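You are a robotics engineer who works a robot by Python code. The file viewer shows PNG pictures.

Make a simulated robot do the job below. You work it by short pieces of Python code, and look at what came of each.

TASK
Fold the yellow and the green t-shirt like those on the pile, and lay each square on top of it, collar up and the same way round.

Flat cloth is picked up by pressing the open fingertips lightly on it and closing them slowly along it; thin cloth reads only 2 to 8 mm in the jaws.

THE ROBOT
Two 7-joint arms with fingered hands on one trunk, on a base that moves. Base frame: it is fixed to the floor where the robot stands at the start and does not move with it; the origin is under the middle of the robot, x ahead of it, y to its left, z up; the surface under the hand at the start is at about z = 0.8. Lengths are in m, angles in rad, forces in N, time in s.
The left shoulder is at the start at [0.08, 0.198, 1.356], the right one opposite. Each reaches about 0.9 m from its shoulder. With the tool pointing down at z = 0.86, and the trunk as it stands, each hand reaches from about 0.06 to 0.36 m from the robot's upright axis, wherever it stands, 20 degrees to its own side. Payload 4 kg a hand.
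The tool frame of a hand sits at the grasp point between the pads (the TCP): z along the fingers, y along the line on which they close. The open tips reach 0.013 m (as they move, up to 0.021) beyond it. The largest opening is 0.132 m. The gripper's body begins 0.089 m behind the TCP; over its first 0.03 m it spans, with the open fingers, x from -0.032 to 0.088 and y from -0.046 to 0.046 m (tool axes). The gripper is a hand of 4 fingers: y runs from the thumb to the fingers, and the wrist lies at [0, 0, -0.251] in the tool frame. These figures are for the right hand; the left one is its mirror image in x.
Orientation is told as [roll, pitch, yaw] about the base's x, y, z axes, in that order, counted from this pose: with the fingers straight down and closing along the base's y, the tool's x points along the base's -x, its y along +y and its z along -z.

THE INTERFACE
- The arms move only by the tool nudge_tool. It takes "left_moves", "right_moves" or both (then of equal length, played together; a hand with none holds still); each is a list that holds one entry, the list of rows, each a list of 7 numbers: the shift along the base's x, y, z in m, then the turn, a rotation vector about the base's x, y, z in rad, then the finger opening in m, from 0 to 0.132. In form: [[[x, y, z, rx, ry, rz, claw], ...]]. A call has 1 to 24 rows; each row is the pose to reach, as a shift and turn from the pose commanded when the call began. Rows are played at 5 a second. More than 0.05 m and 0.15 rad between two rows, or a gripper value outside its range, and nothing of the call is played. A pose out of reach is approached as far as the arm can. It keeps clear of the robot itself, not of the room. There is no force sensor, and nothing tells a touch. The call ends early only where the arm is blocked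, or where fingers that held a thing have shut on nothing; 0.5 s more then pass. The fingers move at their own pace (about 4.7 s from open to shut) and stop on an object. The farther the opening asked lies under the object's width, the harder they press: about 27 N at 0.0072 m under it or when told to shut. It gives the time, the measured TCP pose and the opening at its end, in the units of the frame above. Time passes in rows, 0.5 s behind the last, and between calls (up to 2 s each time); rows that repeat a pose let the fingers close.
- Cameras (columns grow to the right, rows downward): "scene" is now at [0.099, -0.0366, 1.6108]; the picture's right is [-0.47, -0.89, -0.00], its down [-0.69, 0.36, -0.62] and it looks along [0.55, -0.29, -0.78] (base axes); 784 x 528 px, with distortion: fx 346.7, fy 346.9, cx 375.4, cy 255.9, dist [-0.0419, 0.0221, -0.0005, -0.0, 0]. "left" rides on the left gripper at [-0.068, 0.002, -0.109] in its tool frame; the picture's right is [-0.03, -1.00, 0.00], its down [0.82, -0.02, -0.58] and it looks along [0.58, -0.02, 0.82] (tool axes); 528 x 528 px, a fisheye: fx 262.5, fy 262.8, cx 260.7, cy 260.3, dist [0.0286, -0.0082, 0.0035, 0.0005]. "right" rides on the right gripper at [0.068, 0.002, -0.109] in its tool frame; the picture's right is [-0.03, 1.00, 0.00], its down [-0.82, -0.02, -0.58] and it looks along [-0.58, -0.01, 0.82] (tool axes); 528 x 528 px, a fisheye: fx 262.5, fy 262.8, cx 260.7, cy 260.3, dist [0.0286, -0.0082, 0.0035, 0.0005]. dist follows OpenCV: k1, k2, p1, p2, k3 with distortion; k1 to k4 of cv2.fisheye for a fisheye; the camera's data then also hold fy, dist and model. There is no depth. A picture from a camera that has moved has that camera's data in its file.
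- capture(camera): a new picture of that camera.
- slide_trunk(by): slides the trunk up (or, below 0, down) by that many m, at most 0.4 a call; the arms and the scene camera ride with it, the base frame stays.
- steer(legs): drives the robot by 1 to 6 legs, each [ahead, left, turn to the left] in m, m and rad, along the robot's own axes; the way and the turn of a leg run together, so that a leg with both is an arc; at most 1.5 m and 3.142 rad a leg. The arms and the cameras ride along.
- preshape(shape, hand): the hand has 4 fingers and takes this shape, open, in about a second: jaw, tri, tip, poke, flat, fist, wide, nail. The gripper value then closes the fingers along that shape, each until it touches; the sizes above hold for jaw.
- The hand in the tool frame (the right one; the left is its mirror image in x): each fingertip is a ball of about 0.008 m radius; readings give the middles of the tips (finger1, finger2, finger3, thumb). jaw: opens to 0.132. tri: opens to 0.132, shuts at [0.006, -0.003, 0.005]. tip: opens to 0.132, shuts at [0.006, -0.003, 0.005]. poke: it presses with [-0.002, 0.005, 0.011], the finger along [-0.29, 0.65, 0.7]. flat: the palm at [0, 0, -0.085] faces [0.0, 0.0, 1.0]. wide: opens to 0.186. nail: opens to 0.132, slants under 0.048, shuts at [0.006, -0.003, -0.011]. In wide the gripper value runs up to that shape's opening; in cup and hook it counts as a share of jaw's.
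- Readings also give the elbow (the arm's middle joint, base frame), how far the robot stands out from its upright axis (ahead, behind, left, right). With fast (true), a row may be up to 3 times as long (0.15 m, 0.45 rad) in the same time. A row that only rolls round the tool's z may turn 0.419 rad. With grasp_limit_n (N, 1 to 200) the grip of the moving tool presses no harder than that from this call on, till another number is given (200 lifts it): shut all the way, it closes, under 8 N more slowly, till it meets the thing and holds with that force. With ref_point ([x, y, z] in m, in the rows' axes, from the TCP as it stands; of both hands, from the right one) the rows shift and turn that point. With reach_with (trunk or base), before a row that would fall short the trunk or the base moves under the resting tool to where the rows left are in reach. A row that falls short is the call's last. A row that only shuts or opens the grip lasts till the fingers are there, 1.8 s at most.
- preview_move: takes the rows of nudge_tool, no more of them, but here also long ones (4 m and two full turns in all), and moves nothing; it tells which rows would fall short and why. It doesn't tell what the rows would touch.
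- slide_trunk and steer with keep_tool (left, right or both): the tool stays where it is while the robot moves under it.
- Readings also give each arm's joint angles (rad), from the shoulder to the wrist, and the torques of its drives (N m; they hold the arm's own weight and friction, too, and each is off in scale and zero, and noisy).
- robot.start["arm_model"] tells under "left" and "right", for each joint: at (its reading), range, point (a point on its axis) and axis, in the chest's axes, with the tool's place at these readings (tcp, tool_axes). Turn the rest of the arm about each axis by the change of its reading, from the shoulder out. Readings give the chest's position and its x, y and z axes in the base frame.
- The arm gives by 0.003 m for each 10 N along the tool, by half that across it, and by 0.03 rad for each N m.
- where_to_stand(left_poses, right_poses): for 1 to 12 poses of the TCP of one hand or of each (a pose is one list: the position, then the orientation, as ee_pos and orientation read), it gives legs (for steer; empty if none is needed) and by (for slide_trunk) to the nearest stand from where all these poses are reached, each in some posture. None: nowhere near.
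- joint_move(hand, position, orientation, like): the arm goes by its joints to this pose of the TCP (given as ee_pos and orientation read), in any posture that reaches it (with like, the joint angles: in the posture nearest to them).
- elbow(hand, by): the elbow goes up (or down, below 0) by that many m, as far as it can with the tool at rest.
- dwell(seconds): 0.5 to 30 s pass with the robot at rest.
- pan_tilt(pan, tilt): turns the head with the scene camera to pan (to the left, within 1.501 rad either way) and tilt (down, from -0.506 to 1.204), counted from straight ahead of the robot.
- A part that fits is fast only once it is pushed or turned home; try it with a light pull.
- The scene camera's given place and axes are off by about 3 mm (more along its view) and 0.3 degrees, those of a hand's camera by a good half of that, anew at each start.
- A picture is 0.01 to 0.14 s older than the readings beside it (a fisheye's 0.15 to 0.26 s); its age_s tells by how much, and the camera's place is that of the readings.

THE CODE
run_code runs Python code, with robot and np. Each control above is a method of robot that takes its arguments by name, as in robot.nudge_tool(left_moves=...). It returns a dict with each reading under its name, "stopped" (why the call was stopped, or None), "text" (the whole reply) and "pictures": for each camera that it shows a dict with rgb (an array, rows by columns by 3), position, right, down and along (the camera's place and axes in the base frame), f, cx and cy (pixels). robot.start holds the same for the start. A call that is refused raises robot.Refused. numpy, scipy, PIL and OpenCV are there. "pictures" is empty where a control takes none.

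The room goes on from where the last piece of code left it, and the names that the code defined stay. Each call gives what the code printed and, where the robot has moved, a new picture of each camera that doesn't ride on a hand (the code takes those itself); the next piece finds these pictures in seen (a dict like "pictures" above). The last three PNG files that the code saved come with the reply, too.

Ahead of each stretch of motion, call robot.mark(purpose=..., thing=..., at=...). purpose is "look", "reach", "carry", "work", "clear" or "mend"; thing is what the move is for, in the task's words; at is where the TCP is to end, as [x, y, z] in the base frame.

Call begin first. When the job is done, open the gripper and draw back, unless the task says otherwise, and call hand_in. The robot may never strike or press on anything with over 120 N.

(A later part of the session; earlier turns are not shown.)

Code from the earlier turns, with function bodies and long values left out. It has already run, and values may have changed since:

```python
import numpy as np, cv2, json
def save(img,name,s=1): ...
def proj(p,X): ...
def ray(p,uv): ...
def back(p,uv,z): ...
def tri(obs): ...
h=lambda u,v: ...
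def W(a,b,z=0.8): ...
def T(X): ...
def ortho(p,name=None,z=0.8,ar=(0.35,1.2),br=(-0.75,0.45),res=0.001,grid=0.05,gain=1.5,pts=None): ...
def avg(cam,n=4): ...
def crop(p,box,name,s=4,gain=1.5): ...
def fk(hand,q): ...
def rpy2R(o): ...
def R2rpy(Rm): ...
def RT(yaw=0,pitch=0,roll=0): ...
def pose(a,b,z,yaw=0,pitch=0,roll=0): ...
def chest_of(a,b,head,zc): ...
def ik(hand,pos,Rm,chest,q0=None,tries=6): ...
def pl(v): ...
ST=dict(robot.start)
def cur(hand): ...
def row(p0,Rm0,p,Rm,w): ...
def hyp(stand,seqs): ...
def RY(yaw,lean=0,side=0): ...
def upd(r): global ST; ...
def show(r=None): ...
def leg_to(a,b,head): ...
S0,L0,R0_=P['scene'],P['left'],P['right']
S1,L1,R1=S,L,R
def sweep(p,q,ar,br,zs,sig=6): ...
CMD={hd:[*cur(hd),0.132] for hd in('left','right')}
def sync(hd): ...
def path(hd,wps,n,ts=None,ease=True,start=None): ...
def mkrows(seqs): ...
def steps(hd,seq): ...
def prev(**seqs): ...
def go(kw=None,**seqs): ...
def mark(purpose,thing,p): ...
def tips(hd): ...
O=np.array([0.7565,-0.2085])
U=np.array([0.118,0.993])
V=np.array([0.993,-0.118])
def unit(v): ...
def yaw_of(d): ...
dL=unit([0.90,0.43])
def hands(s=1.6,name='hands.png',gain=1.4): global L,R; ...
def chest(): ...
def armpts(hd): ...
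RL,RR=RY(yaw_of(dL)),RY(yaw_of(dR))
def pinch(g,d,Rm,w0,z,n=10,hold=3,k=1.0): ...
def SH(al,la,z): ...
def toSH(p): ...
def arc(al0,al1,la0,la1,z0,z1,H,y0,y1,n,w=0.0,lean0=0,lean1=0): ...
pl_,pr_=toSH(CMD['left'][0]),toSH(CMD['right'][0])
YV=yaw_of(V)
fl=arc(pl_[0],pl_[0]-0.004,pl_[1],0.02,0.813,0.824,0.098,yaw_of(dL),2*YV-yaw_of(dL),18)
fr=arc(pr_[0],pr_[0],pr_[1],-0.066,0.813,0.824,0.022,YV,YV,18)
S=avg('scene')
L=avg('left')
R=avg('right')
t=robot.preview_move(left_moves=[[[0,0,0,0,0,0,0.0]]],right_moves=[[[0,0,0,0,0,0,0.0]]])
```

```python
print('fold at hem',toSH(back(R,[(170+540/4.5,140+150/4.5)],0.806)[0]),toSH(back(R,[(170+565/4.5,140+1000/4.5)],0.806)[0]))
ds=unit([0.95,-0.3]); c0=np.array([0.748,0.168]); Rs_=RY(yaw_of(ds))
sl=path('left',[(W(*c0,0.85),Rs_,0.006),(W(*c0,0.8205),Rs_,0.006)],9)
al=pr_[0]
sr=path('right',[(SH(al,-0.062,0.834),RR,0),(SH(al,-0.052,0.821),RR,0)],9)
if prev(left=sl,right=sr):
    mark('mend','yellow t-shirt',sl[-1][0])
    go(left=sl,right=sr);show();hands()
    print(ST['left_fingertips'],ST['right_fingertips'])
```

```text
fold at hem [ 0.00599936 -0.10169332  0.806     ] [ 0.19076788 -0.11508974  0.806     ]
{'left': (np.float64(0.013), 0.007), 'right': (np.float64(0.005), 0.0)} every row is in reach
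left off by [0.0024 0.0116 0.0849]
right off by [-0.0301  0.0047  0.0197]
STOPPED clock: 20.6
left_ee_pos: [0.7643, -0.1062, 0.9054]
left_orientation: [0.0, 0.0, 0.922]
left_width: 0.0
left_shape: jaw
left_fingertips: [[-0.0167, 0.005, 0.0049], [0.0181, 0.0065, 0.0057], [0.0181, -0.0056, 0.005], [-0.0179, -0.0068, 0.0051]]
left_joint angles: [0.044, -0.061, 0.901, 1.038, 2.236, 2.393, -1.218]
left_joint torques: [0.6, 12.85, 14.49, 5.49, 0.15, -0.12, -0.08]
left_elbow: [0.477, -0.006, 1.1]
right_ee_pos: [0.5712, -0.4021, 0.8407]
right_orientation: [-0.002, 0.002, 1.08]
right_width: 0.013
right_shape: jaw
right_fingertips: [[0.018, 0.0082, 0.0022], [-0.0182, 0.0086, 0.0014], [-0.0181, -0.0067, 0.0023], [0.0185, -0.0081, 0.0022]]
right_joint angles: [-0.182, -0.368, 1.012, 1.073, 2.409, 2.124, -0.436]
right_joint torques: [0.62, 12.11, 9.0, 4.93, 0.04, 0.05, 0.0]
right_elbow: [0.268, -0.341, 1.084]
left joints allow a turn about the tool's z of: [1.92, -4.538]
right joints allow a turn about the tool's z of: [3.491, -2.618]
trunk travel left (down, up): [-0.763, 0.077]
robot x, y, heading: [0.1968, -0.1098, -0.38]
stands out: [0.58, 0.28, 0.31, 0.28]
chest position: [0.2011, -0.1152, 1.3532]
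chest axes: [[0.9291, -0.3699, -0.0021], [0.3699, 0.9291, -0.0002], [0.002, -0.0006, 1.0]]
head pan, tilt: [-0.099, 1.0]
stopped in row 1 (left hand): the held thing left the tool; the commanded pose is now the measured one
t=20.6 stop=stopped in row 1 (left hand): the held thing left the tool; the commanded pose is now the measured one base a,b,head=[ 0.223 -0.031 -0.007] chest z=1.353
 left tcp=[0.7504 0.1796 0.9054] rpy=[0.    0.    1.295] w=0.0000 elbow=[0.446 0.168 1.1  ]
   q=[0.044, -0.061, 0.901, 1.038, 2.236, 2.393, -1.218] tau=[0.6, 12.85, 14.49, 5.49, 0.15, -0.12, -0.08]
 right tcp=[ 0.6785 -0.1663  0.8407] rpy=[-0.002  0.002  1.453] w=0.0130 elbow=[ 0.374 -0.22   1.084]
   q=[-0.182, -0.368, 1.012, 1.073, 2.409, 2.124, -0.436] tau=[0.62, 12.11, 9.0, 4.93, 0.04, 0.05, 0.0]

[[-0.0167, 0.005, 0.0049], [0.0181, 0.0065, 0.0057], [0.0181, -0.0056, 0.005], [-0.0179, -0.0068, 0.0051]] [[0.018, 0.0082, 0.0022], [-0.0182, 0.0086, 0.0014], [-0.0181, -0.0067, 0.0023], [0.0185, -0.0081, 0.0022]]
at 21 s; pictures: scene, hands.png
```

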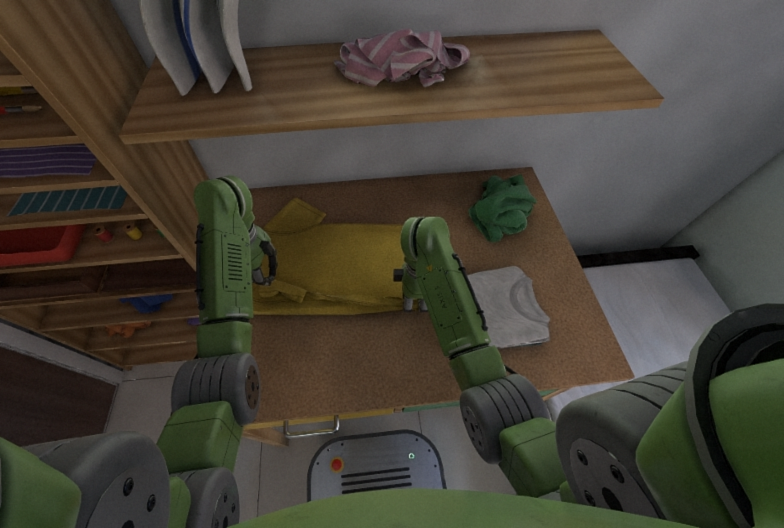

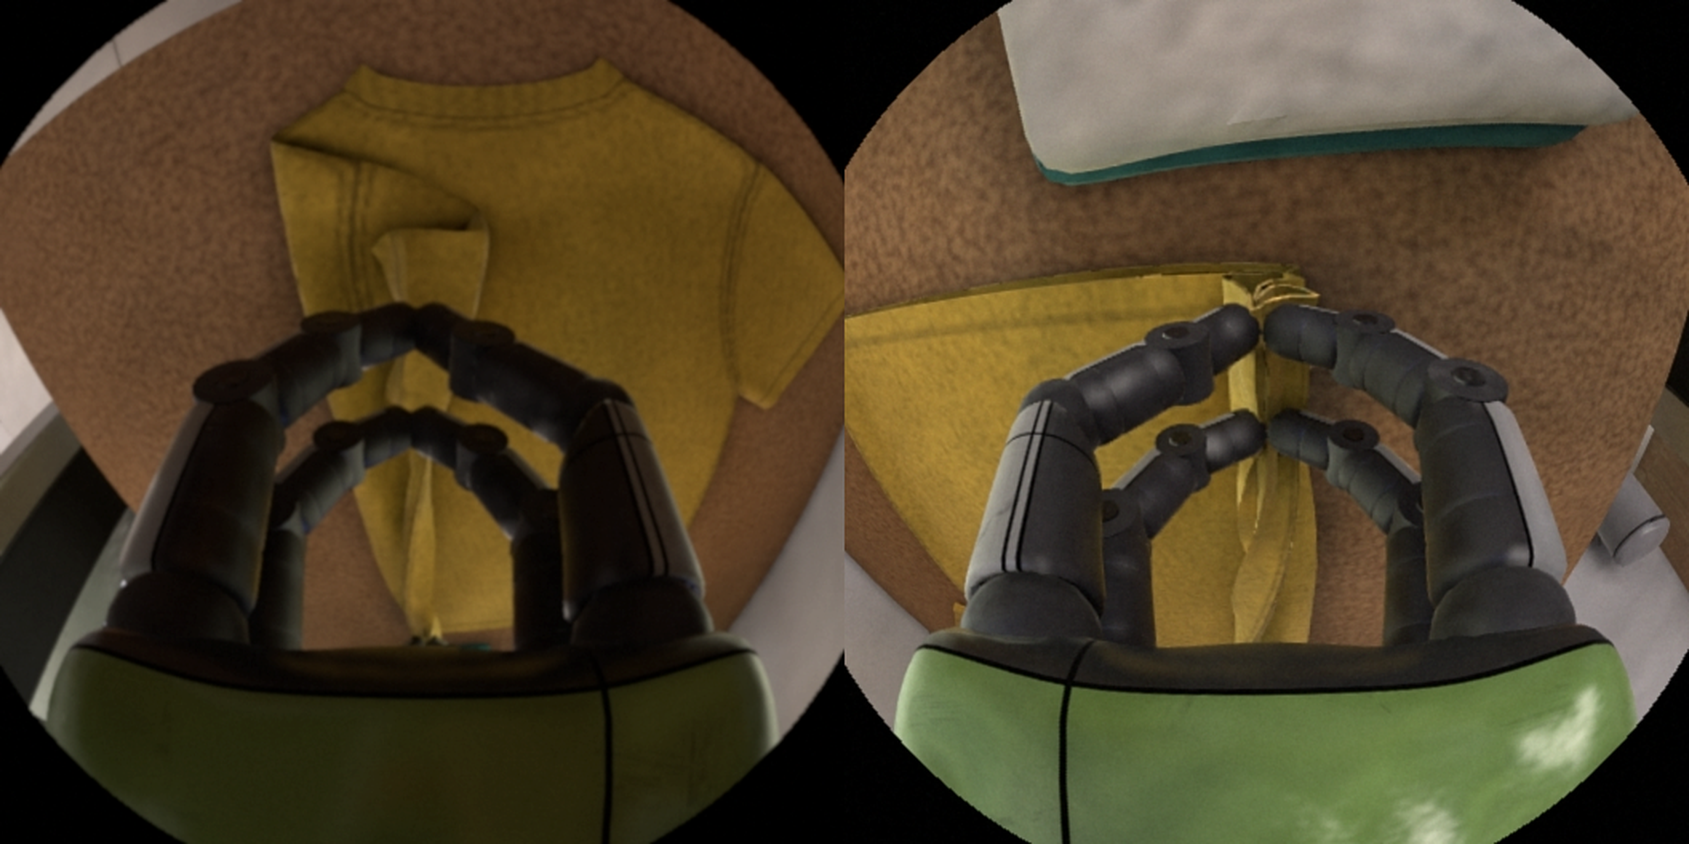

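```python
CMD['left'][2]=0.0
sl=path('left',[(W(*c0,0.85),Rs_,0.0),(W(*c0,0.8205),Rs_,0.0)],9)
sr=path('right',[(SH(al,-0.062,0.834),RR,0),(SH(al,-0.052,0.821),RR,0)],9)
mark('mend','yellow t-shirt',sl[-1][0])
go(left=sl,right=sr);show();hands()
print(ST['left_fingertips'],ST['right_fingertips'])
print('fold at hem',toSH(back(R,[(170+540/4.5,140+150/4.5)],0.806)[0]))
```

```text
t=23.2 stop=None base a,b,head=[ 0.223 -0.031 -0.007] chest z=1.353
 left tcp=[0.748  0.1683 0.8211] rpy=[-0.003  0.     1.265] w=0.0000 elbow=[0.438 0.165 1.074]
   q=[0.019, 0.0, 0.649, 1.038, 2.438, 2.077, -1.021] tau=[0.66, 11.82, 13.39, 5.5, 0.03, -0.09, 0.02]
 right tcp=[ 0.7079 -0.1709  0.8213] rpy=[-0.002  0.002  1.453] w=0.0130 elbow=[ 0.402 -0.218  1.083]
   q=[-0.159, -0.22, 0.908, 0.972, 2.459, 2.035, -0.41] tau=[1.03, 13.12, 8.43, 4.46, -0.04, 0.08, 0.05]

[[-0.018, 0.0032, 0.004], [0.0183, 0.0041, 0.004], [0.0183, -0.0041, 0.0045], [-0.0181, -0.0054, 0.004]] [[0.018, 0.0082, 0.0022], [-0.0182, 0.0086, 0.0014], [-0.0181, -0.0067, 0.0023], [0.0185, -0.0081, 0.0022]]
fold at hem [-3.25870711e-04 -6.81135618e-02  8.06000000e-01]
at 23 s; pictures: scene, hands.png
```

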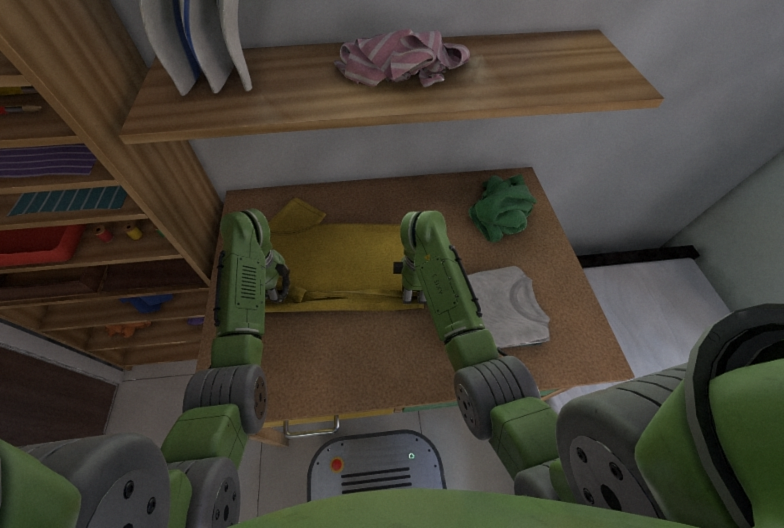

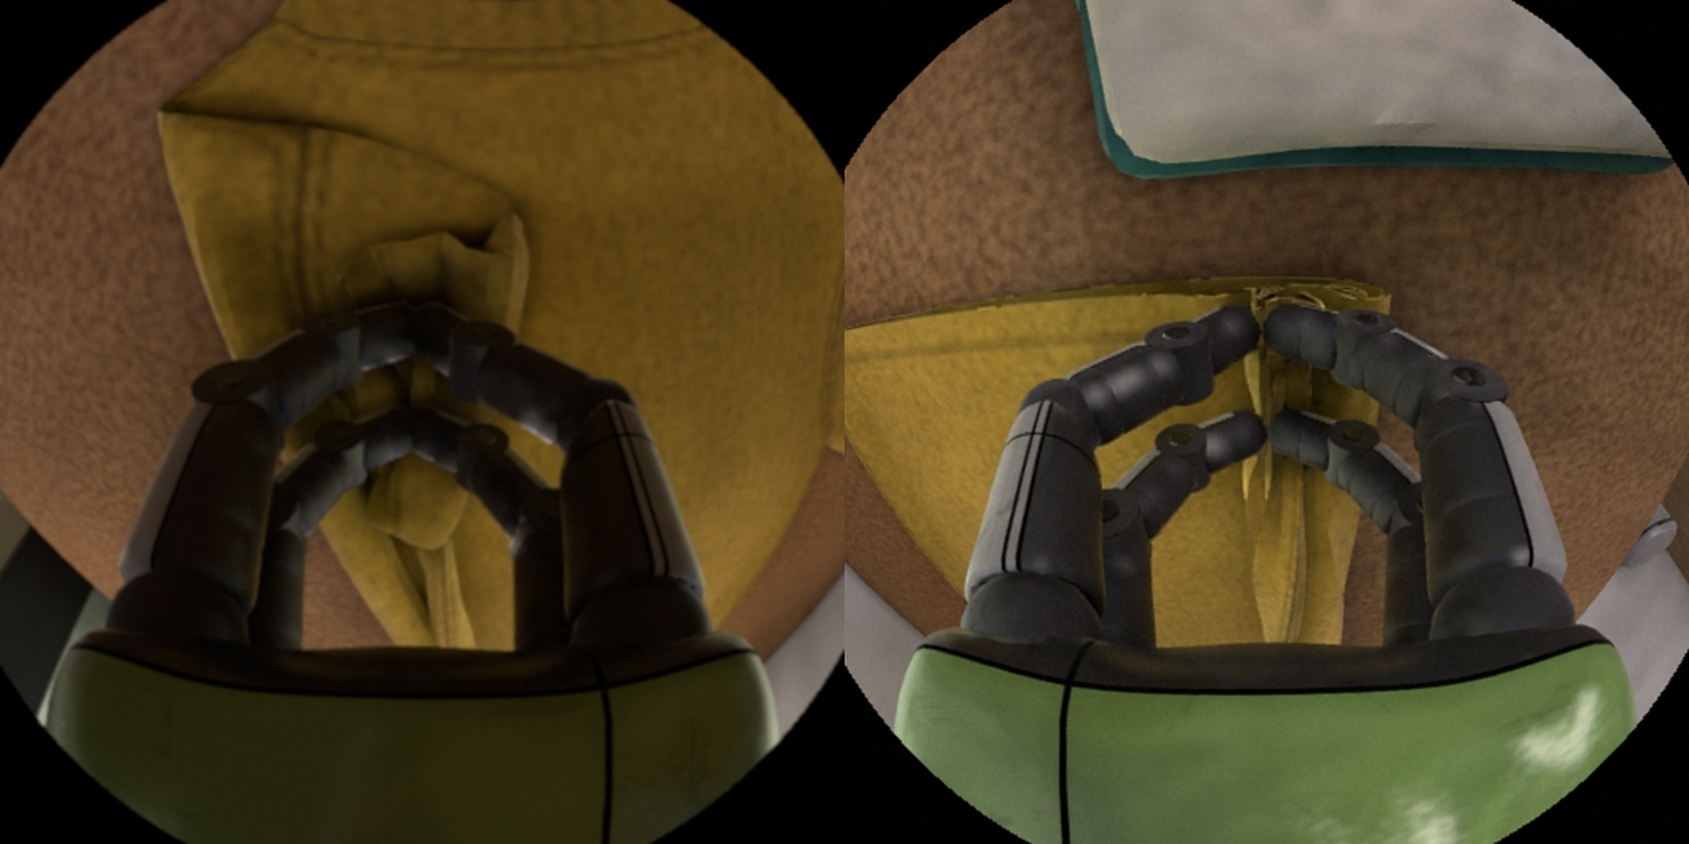

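```python
print('fold at hem',toSH(back(R,[((1388-844)/1.6,300/1.6)],0.806)[0]))
sl=[(W(*(c0+ds*d),0.8205),Rs_,0.0) for d in np.linspace(0.005,0.05,10)]
sr=[(SH(al,-0.052+d,0.821),RR,w) for d,w in[(0.002,0.016),(0.004,0.02),(0.007,0.022),(0.009,0.022),(0.012,0.022),(0.018,0.022),(0.024,0.022),(0.03,0.022),(0.036,0.022),(0.042,0.022)]]
mark('work','yellow t-shirt',sl[-1][0])
go(left=sl,right=sr);show();hands()
```

```text
fold at hem [ 0.00682701 -0.09410732  0.806     ]
t=25.8 stop=None base a,b,head=[ 0.223 -0.031 -0.007] chest z=1.353
 left tcp=[0.796  0.1527 0.8208] rpy=[-0.002  0.     1.267] w=0.0000 elbow=[0.486 0.159 1.092]
   q=[-0.016, 0.225, 0.529, 0.874, 2.485, 1.988, -0.939] tau=[0.54, 14.97, 13.7, 5.38, 0.26, -0.27, 0.0]
 right tcp=[ 0.7487 -0.1765  0.8214] rpy=[0.    0.002 1.452] w=0.0224 elbow=[ 0.442 -0.215  1.092]
   q=[-0.131, -0.038, 0.822, 0.846, 2.482, 1.993, -0.414] tau=[0.19, 16.37, 9.13, 5.13, -0.08, -0.22, 0.07]
at 26 s; pictures: scene, hands.png
```

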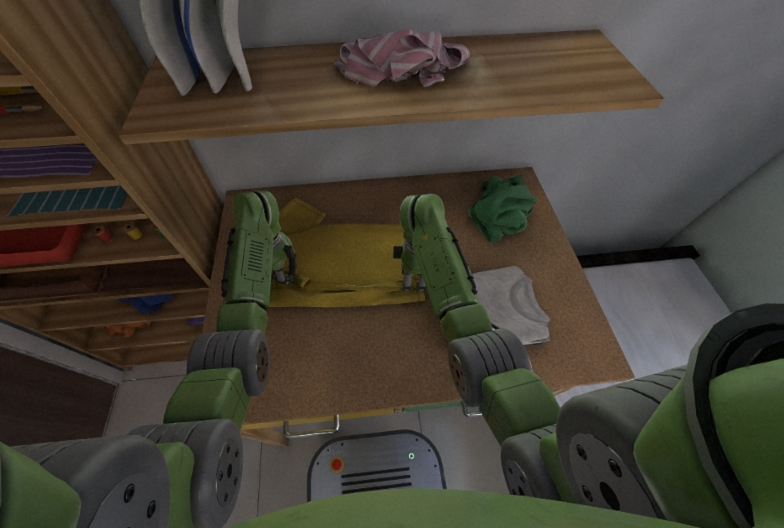

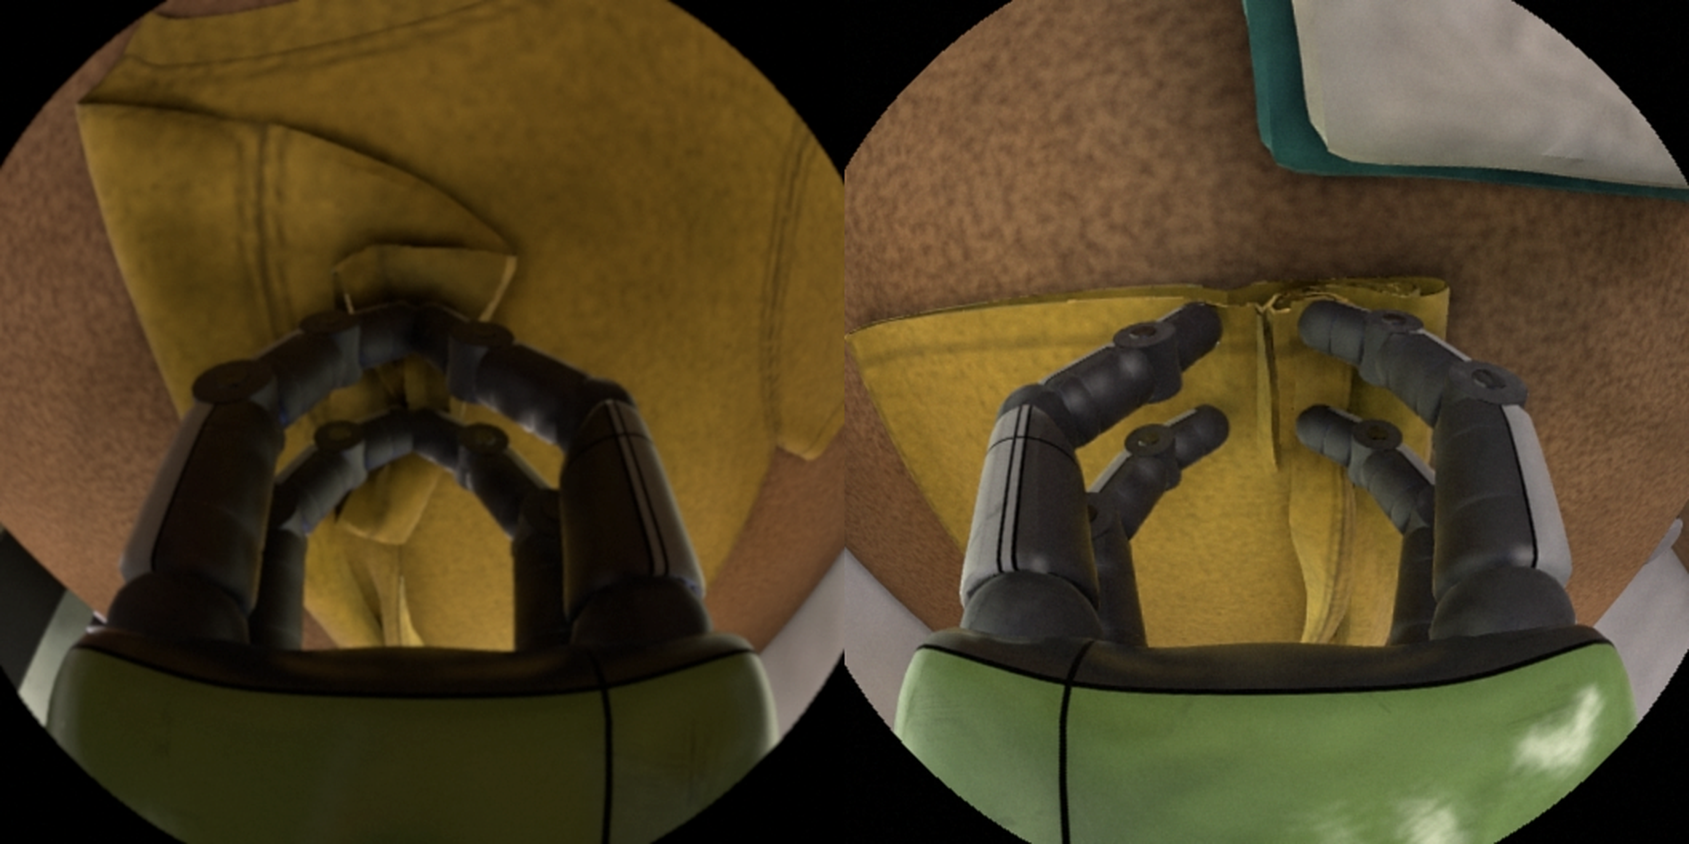

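```python
S=avg('scene')
ortho(S,'o1.png',z=0.805,ar=(0.6,1.12),br=(-0.3,0.35),res=0.0006,grid=0.05,gain=1.8);
ortho(R,'o2.png',z=0.806,ar=(0.62,0.98),br=(-0.28,0.1),res=0.0004,grid=0.02,gain=1.6);
ortho(L,'o3.png',z=0.806,ar=(0.64,1.0),br=(0.0,0.33),res=0.0004,grid=0.02,gain=2.4);
```

```text
at 26 s; pictures: o1.png, o2.png, o3.png
```

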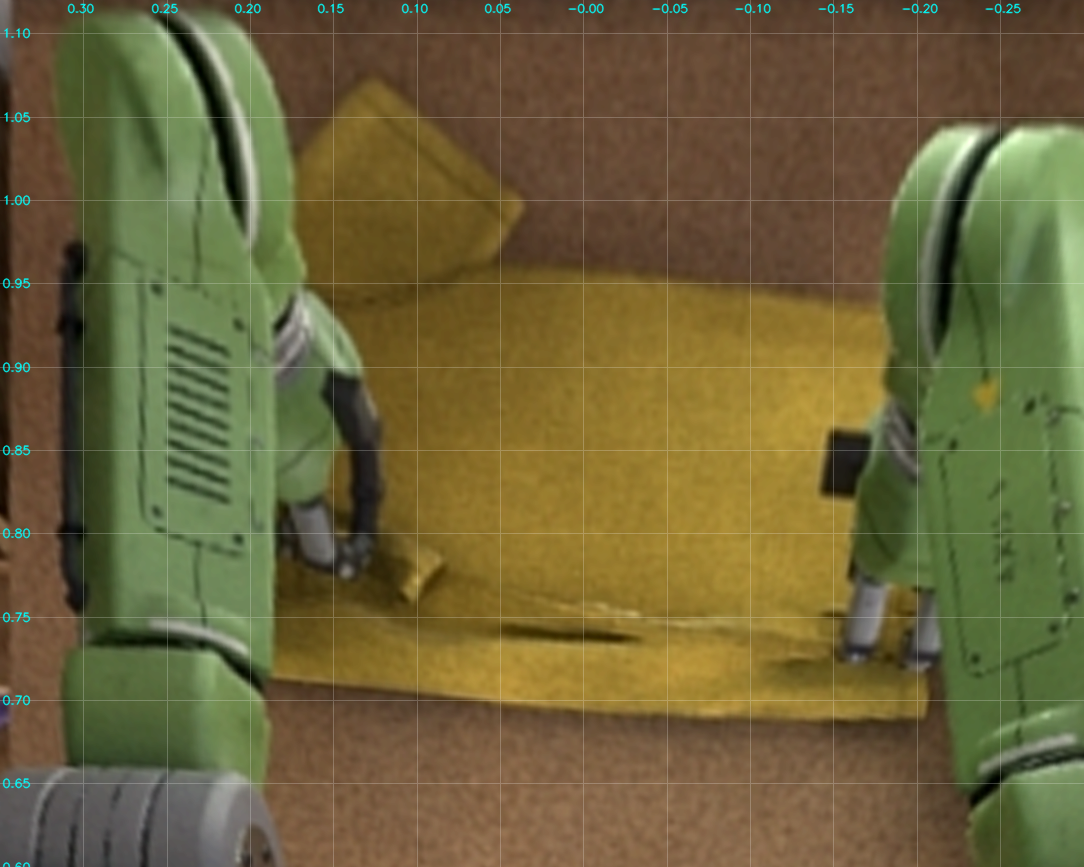

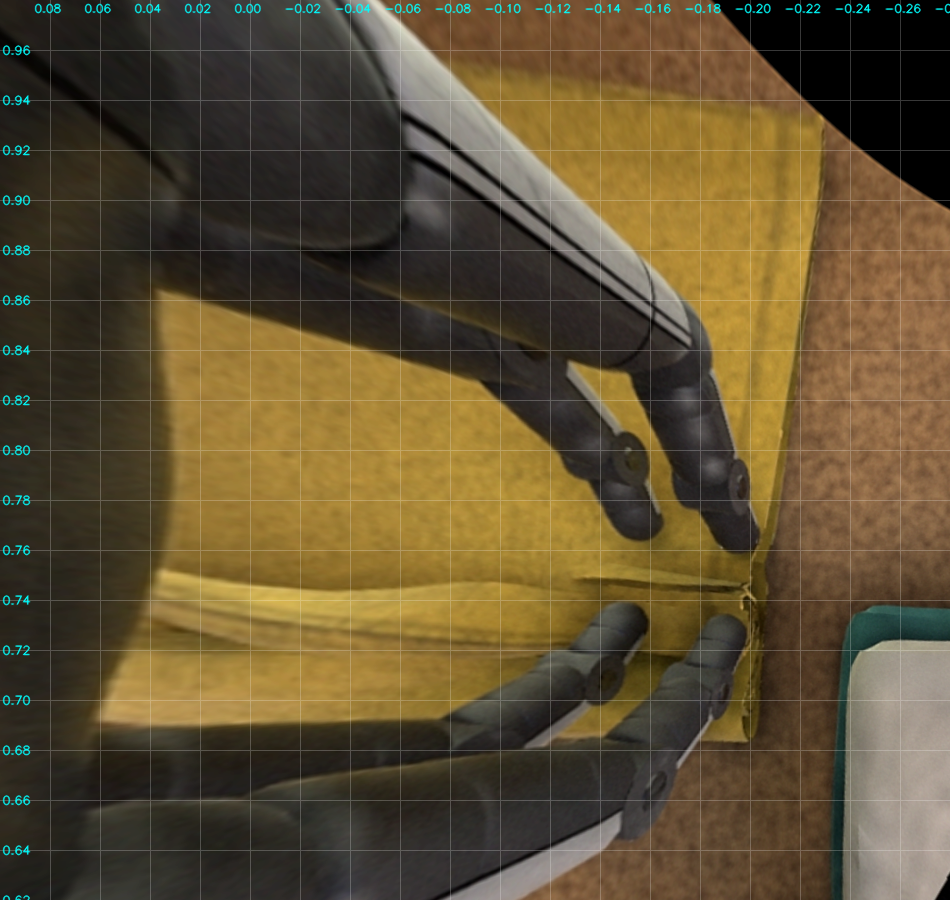

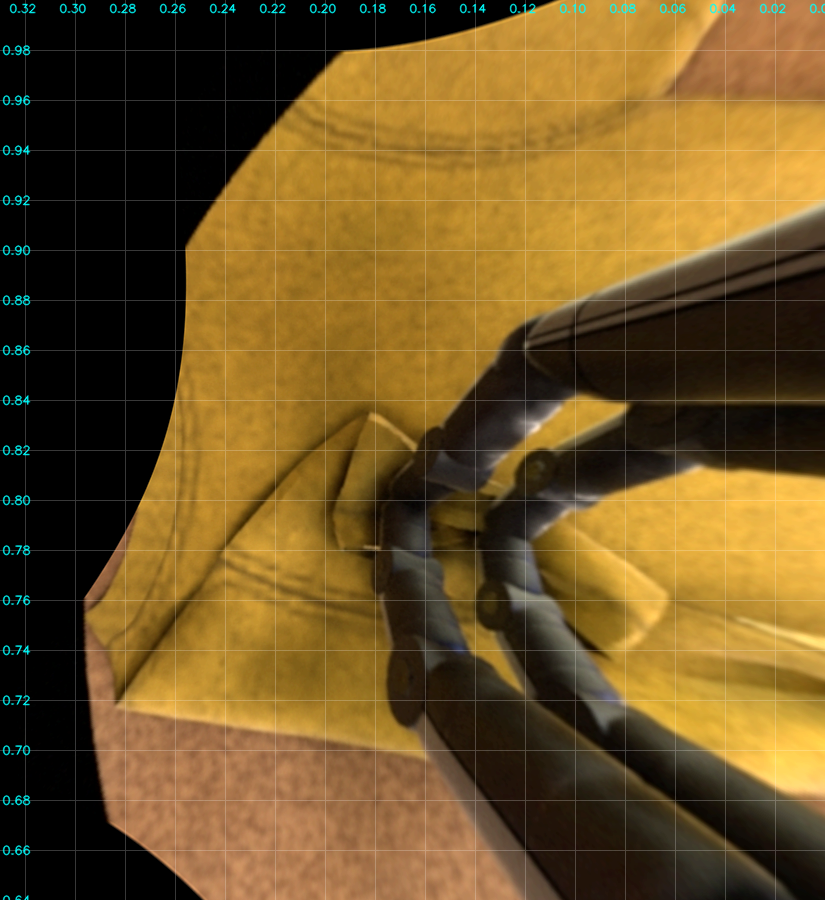

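```python
c1=T(CMD['left'][0])[:2]
sl=[(W(*c1,0.8235),Rs_,0.0)]+[(W(*(c1+ds*d),0.825),Rs_,0.0) for d in np.linspace(0.003,0.035,9)]
sr=[(SH(al,-0.010-d,0.821),RR,0.022) for d in np.linspace(0.004,0.05,10)]
mark('mend','yellow t-shirt',sr[-1][0])
go(left=sl,right=sr);show();hands()
S=avg('scene')
ortho(S,'o1.png',z=0.805,ar=(0.6,1.12),br=(-0.3,0.35),res=0.0006,grid=0.05,gain=1.8);
```

```text
t=29.2 stop=None base a,b,head=[ 0.223 -0.031 -0.007] chest z=1.353
 left tcp=[0.8282 0.1427 0.8262] rpy=[-0.002  0.     1.267] w=0.0000 elbow=[0.519 0.155 1.111]
   q=[-0.033, 0.391, 0.436, 0.756, 2.52, 1.923, -0.888] tau=[0.69, 17.22, 14.11, 5.44, 0.08, -0.19, 0.01]
 right tcp=[ 0.6999 -0.1705  0.8216] rpy=[-0.002  0.002  1.453] w=0.0229 elbow=[ 0.394 -0.219  1.08 ]
   q=[-0.162, -0.255, 0.916, 1.007, 2.452, 2.047, -0.412] tau=[0.22, 12.41, 8.36, 4.5, -0.01, 0.23, -0.02]
at 30 s; pictures: scene, hands.png, o1.png
```

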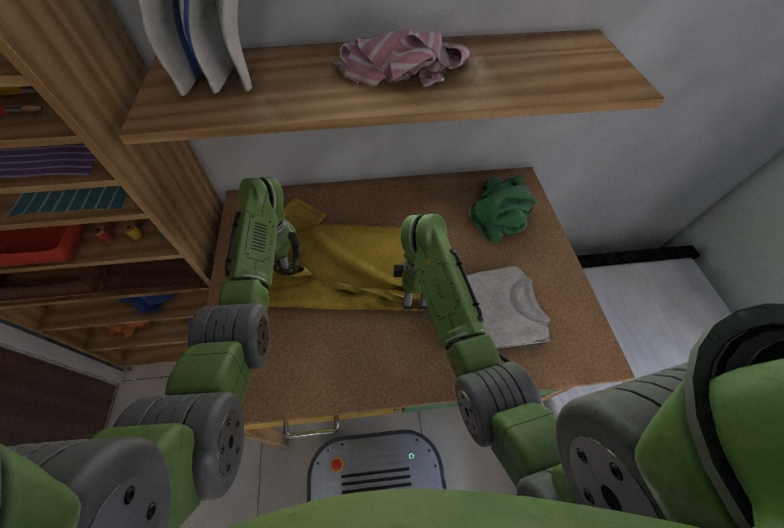

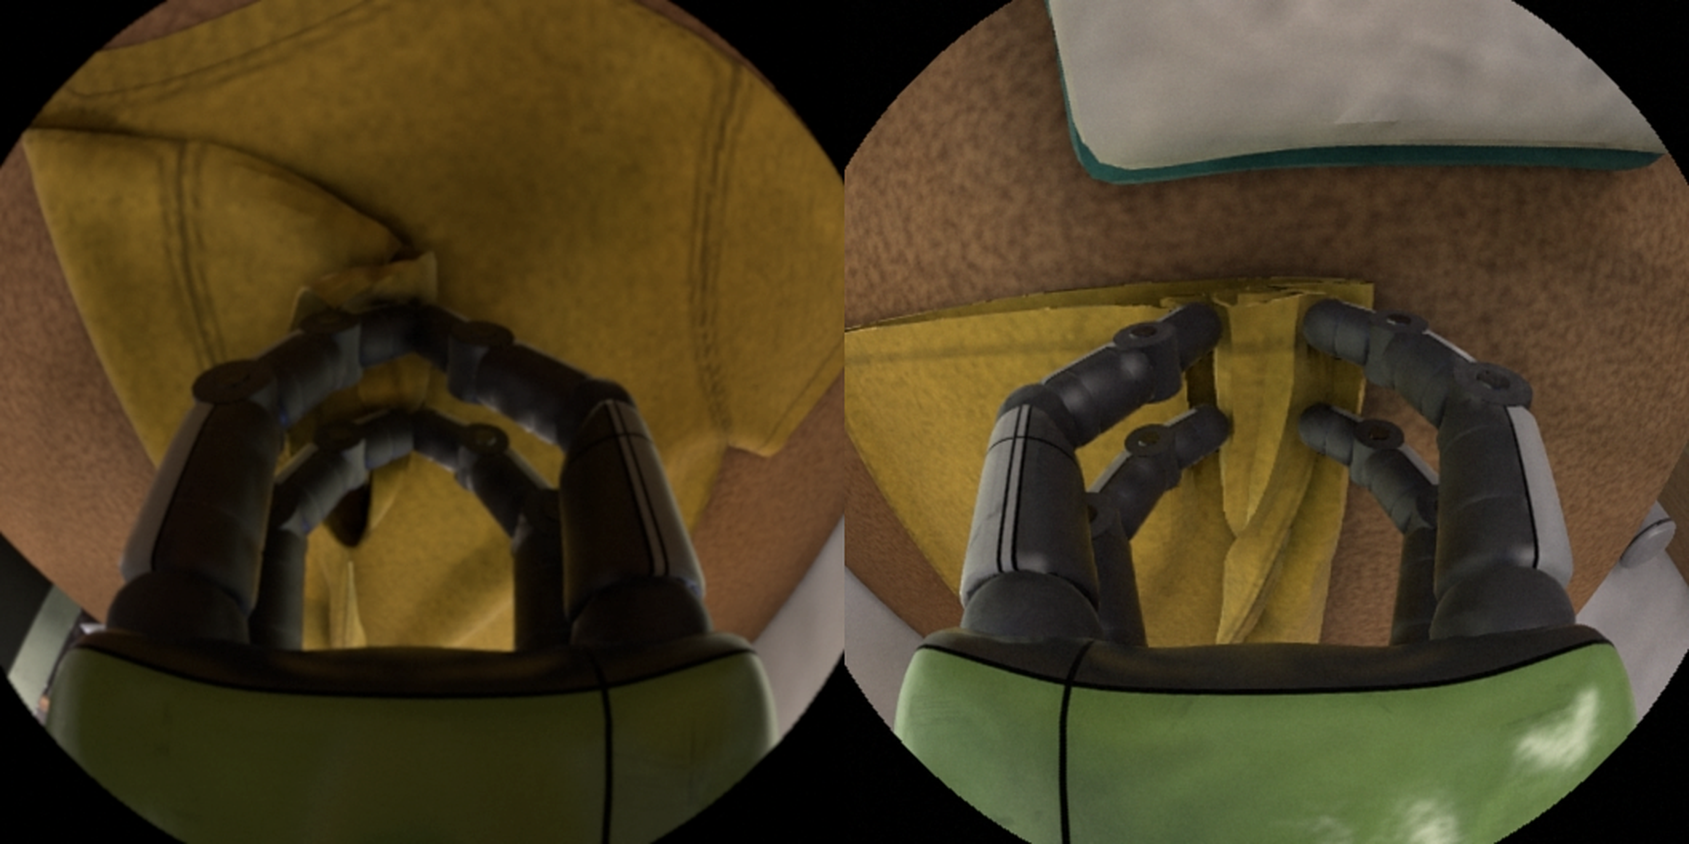

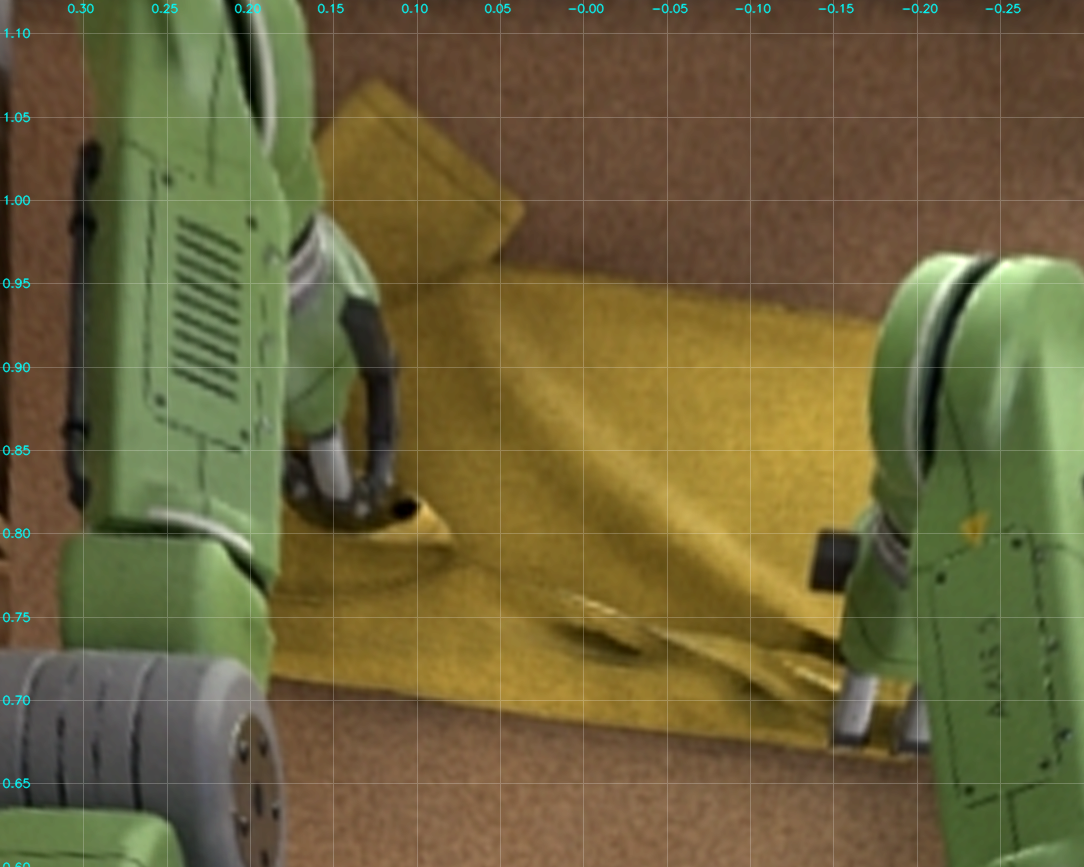

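```python
c1=T(CMD['left'][0])[:2]
sl=[(W(*(c1+ds*d),z),Rs_,0.0) for d,z in[(0.006,.825),(0.014,.8245),(0.022,.824),(0.030,.824),(0.038,.824),(0.046,.825),(0.052,.830),(0.055,.84),(0.055,.85),(0.055,.858)]]
p=toSH(CMD['right'][0])
sr=[(SH(p[0],p[1],z),RR,0.022) for z in(0.824,0.829,0.835,0.843,0.851,0.859,0.866,0.872,0.877,0.88)]
if prev(left=sl,right=sr):
    mark('mend','yellow t-shirt',sl[-1][0])
    go(left=sl,right=sr);show();hands()
    S=avg('scene')
    ortho(S,'o1.png',z=0.805,ar=(0.6,1.12),br=(-0.3,0.35),res=0.0006,grid=0.05,gain=1.8);
```

```text
{'left': (np.float64(0.01), 0.0), 'right': (np.float64(0.008), 0.0)} every row is in reach
t=32.0 stop=None base a,b,head=[ 0.223 -0.031 -0.007] chest z=1.353
 left tcp=[0.8813 0.1256 0.8589] rpy=[-0.004  0.     1.265] w=0.0012 elbow=[0.575 0.146 1.162]
   q=[-0.059, 0.702, 0.281, 0.545, 2.56, 1.841, -0.822] tau=[0.62, 19.96, 14.48, 5.53, 0.2, -0.17, 0.01]
 right tcp=[ 0.6998 -0.171   0.8803] rpy=[-0.002  0.002  1.453] w=0.0231 elbow=[ 0.395 -0.218  1.098]
   q=[-0.162, -0.318, 1.087, 1.031, 2.327, 2.257, -0.539] tau=[0.61, 14.47, 8.9, 4.55, 0.18, 0.14, 0.06]
at 32 s; pictures: scene, hands.png, o1.png
```

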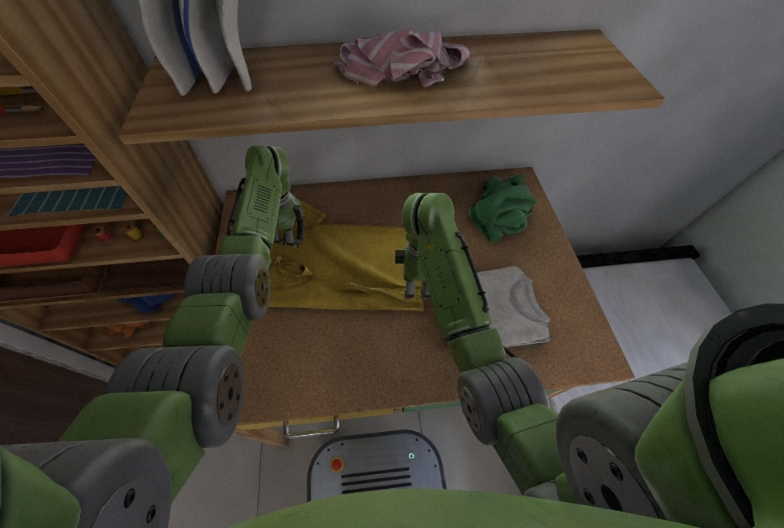

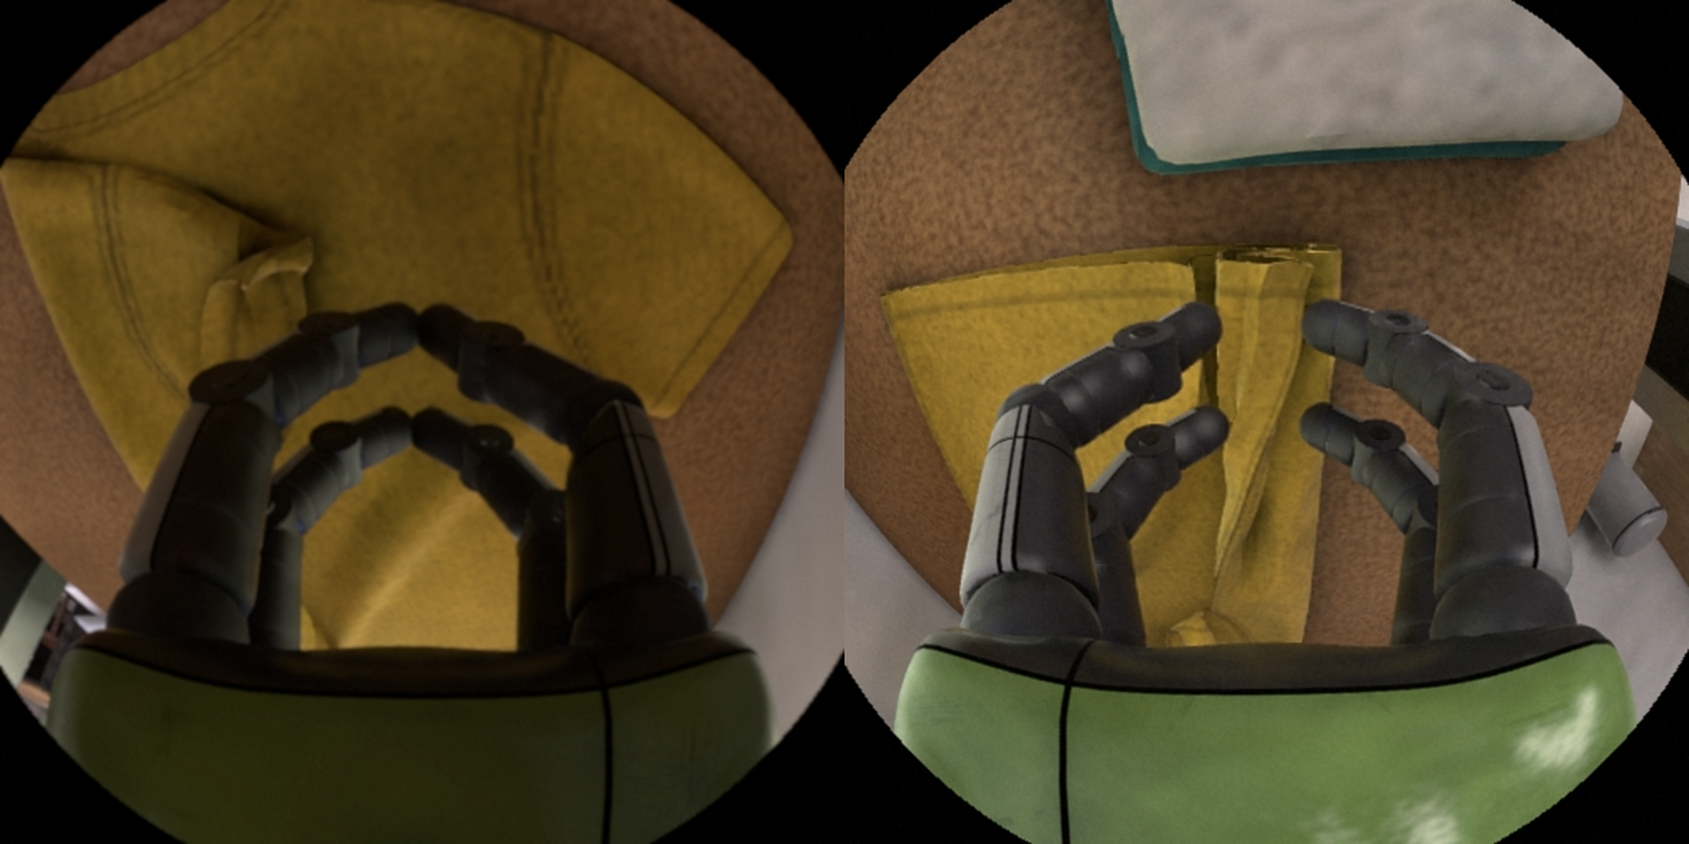

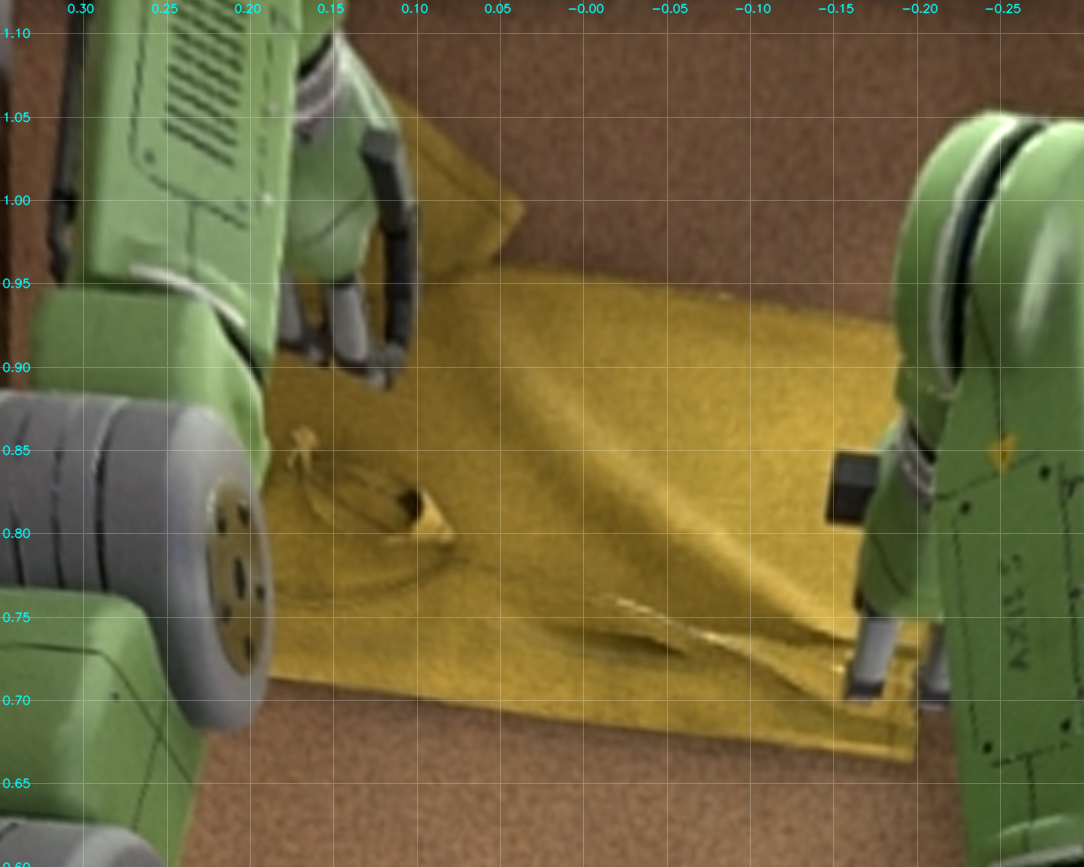

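```python
print('far hem',T(back(R,[((885-844)/1.6,296/1.6)],0.804)[0]),'cuff',T(back(L,[(792/1.6,236/1.6),(668/1.6,417/1.6)],0.804)))
mark('reach','yellow t-shirt',W(1.06,0.125,0.83))
r=upd(robot.slide_trunk(by=-0.06,keep_tool='both'));show()
r=upd(robot.steer(legs=[leg_to(0.345,-0.035,0)],keep_tool='both'));show()
for hd in CMD: sync(hd)
S=avg('scene')
ortho(S,'o1.png',z=0.804,ar=(0.6,1.14),br=(-0.3,0.35),res=0.0006,grid=0.05,gain=1.8);
```

```text
far hem [ 0.91733343 -0.22759097  0.804     ] cuff [[1.0750109  0.13181186 0.804     ]
 [0.99907296 0.04043013 0.804     ]]
t=34.8 stop=None base a,b,head=[ 0.223 -0.031 -0.007] chest z=1.318
 left tcp=[0.8818 0.1257 0.8596] rpy=[-0.002  0.     1.265] w=0.0008 elbow=[0.571 0.145 1.124]
   q=[-0.059, 0.677, 0.302, 0.675, 2.468, 2.023, -0.915] tau=[0.56, 19.28, 14.48, 5.57, 0.08, -0.13, -0.04]
 right tcp=[ 0.6998 -0.1703  0.8809] rpy=[-0.002  0.002  1.453] w=0.0231 elbow=[ 0.399 -0.218  1.074]
   q=[-0.164, -0.332, 1.171, 1.044, 2.229, 2.4, -0.635] tau=[0.37, 13.46, 9.67, 4.56, 0.18, 0.09, 0.04]

t=37.7 stop=None base a,b,head=[ 0.346 -0.042 -0.003] chest z=1.318
 left tcp=[0.8814 0.1251 0.8601] rpy=[-0.005  0.     1.261] w=0.0006 elbow=[0.577 0.148 1.055]
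   q=[-0.073, 0.04, 0.724, 1.114, 2.243, 2.386, -1.134] tau=[0.96, 13.82, 13.99, 5.43, 0.04, -0.01, -0.06]
 right tcp=[ 0.6992 -0.171   0.8813] rpy=[-0.005  0.002  1.448] w=0.0231 elbow=[ 0.404 -0.241  1.067]
   q=[-0.241, -0.838, 1.253, 1.491, 2.197, 2.44, -0.579] tau=[0.84, 5.99, 7.82, 4.65, 0.14, 0.11, 0.09]
at 38 s; pictures: scene, o1.png
```

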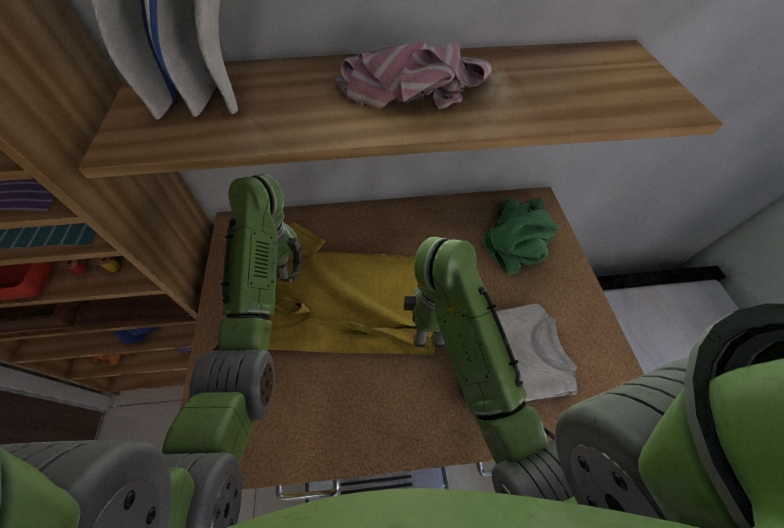

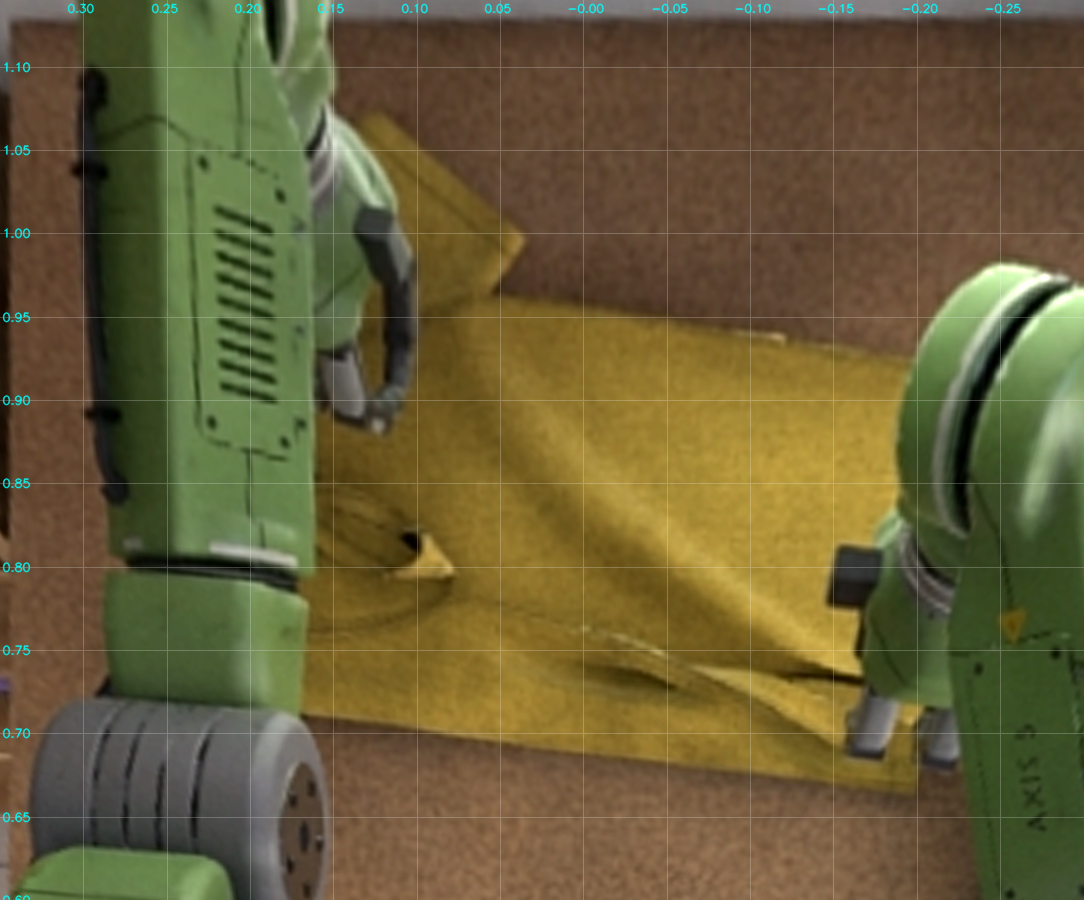

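```python
def at_pair(ab,z,Rm,sx=1):
    "TCP that puts the middle of the fingertip pair at tool x=sx*0.018 on (a,b,z)"
    return W(ab[0],ab[1],z)-Rm@np.array([0.018*sx,0,0.005])
def pair_of(hd,sx=1): return T(CMD[hd][0]+CMD[hd][1]@np.array([0.018*sx,0,0.005]))
YU=YV-np.pi/2
RL=RY(YU,0.4); RR=RY(YU,0.3); w1=0.036
pL=np.array([1.044,0.124]); pR=np.array([0.917,-0.228])+0.031*U-0.012*V
sl=path('left',[(W(0.98,0.125,0.857),RY(0.5,0.15),w1),(at_pair(pL,0.835,RL),RL,w1)],14)
sr=path('right',[(W(0.82,-0.19,0.865),RY(0.6,0.12),w1),(at_pair(pR,0.835,RR),RR,w1)],14)
if prev(left=sl,right=sr):
    mark('reach','yellow t-shirt',sl[-1][0])
    go(left=sl,right=sr);show();hands()
    ortho(L,'o1.png',z=0.803,ar=(0.9,1.14),br=(0.0,0.26),res=0.0004,grid=0.02,gain=2.0,pts=tips('left'))
    ortho(R,'o2.png',z=0.803,ar=(0.76,1.0),br=(-0.3,-0.04),res=0.0004,grid=0.02,gain=1.6,pts=tips('right'));
```

```text
{'left': (np.float64(0.016), 0.13), 'right': (np.float64(0.021), 0.146)} every row is in reach
t=41.0 stop=None base a,b,head=[ 0.346 -0.042 -0.003] chest z=1.318
 left tcp=[1.0585 0.122  0.8468] rpy=[-0.002 -0.401 -0.116] w=0.0356 elbow=[0.651 0.148 1.085]
   q=[-0.047, 0.449, 0.41, 0.815, 2.731, 1.51, -2.082] tau=[0.82, 18.27, 14.57, 5.84, 0.08, -0.31, -0.07]
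 right tcp=[ 0.9241 -0.1973  0.8447] rpy=[-0.002 -0.3   -0.114] w=0.0342 elbow=[ 0.547 -0.222  1.03 ]
   q=[-0.115, -0.01, 0.59, 1.293, 2.452, 1.922, 1.168] tau=[0.2, 16.97, 8.44, 5.07, 0.04, -0.22, 0.08]
at 41 s; pictures: scene, hands.png, o1.png, o2.png
```

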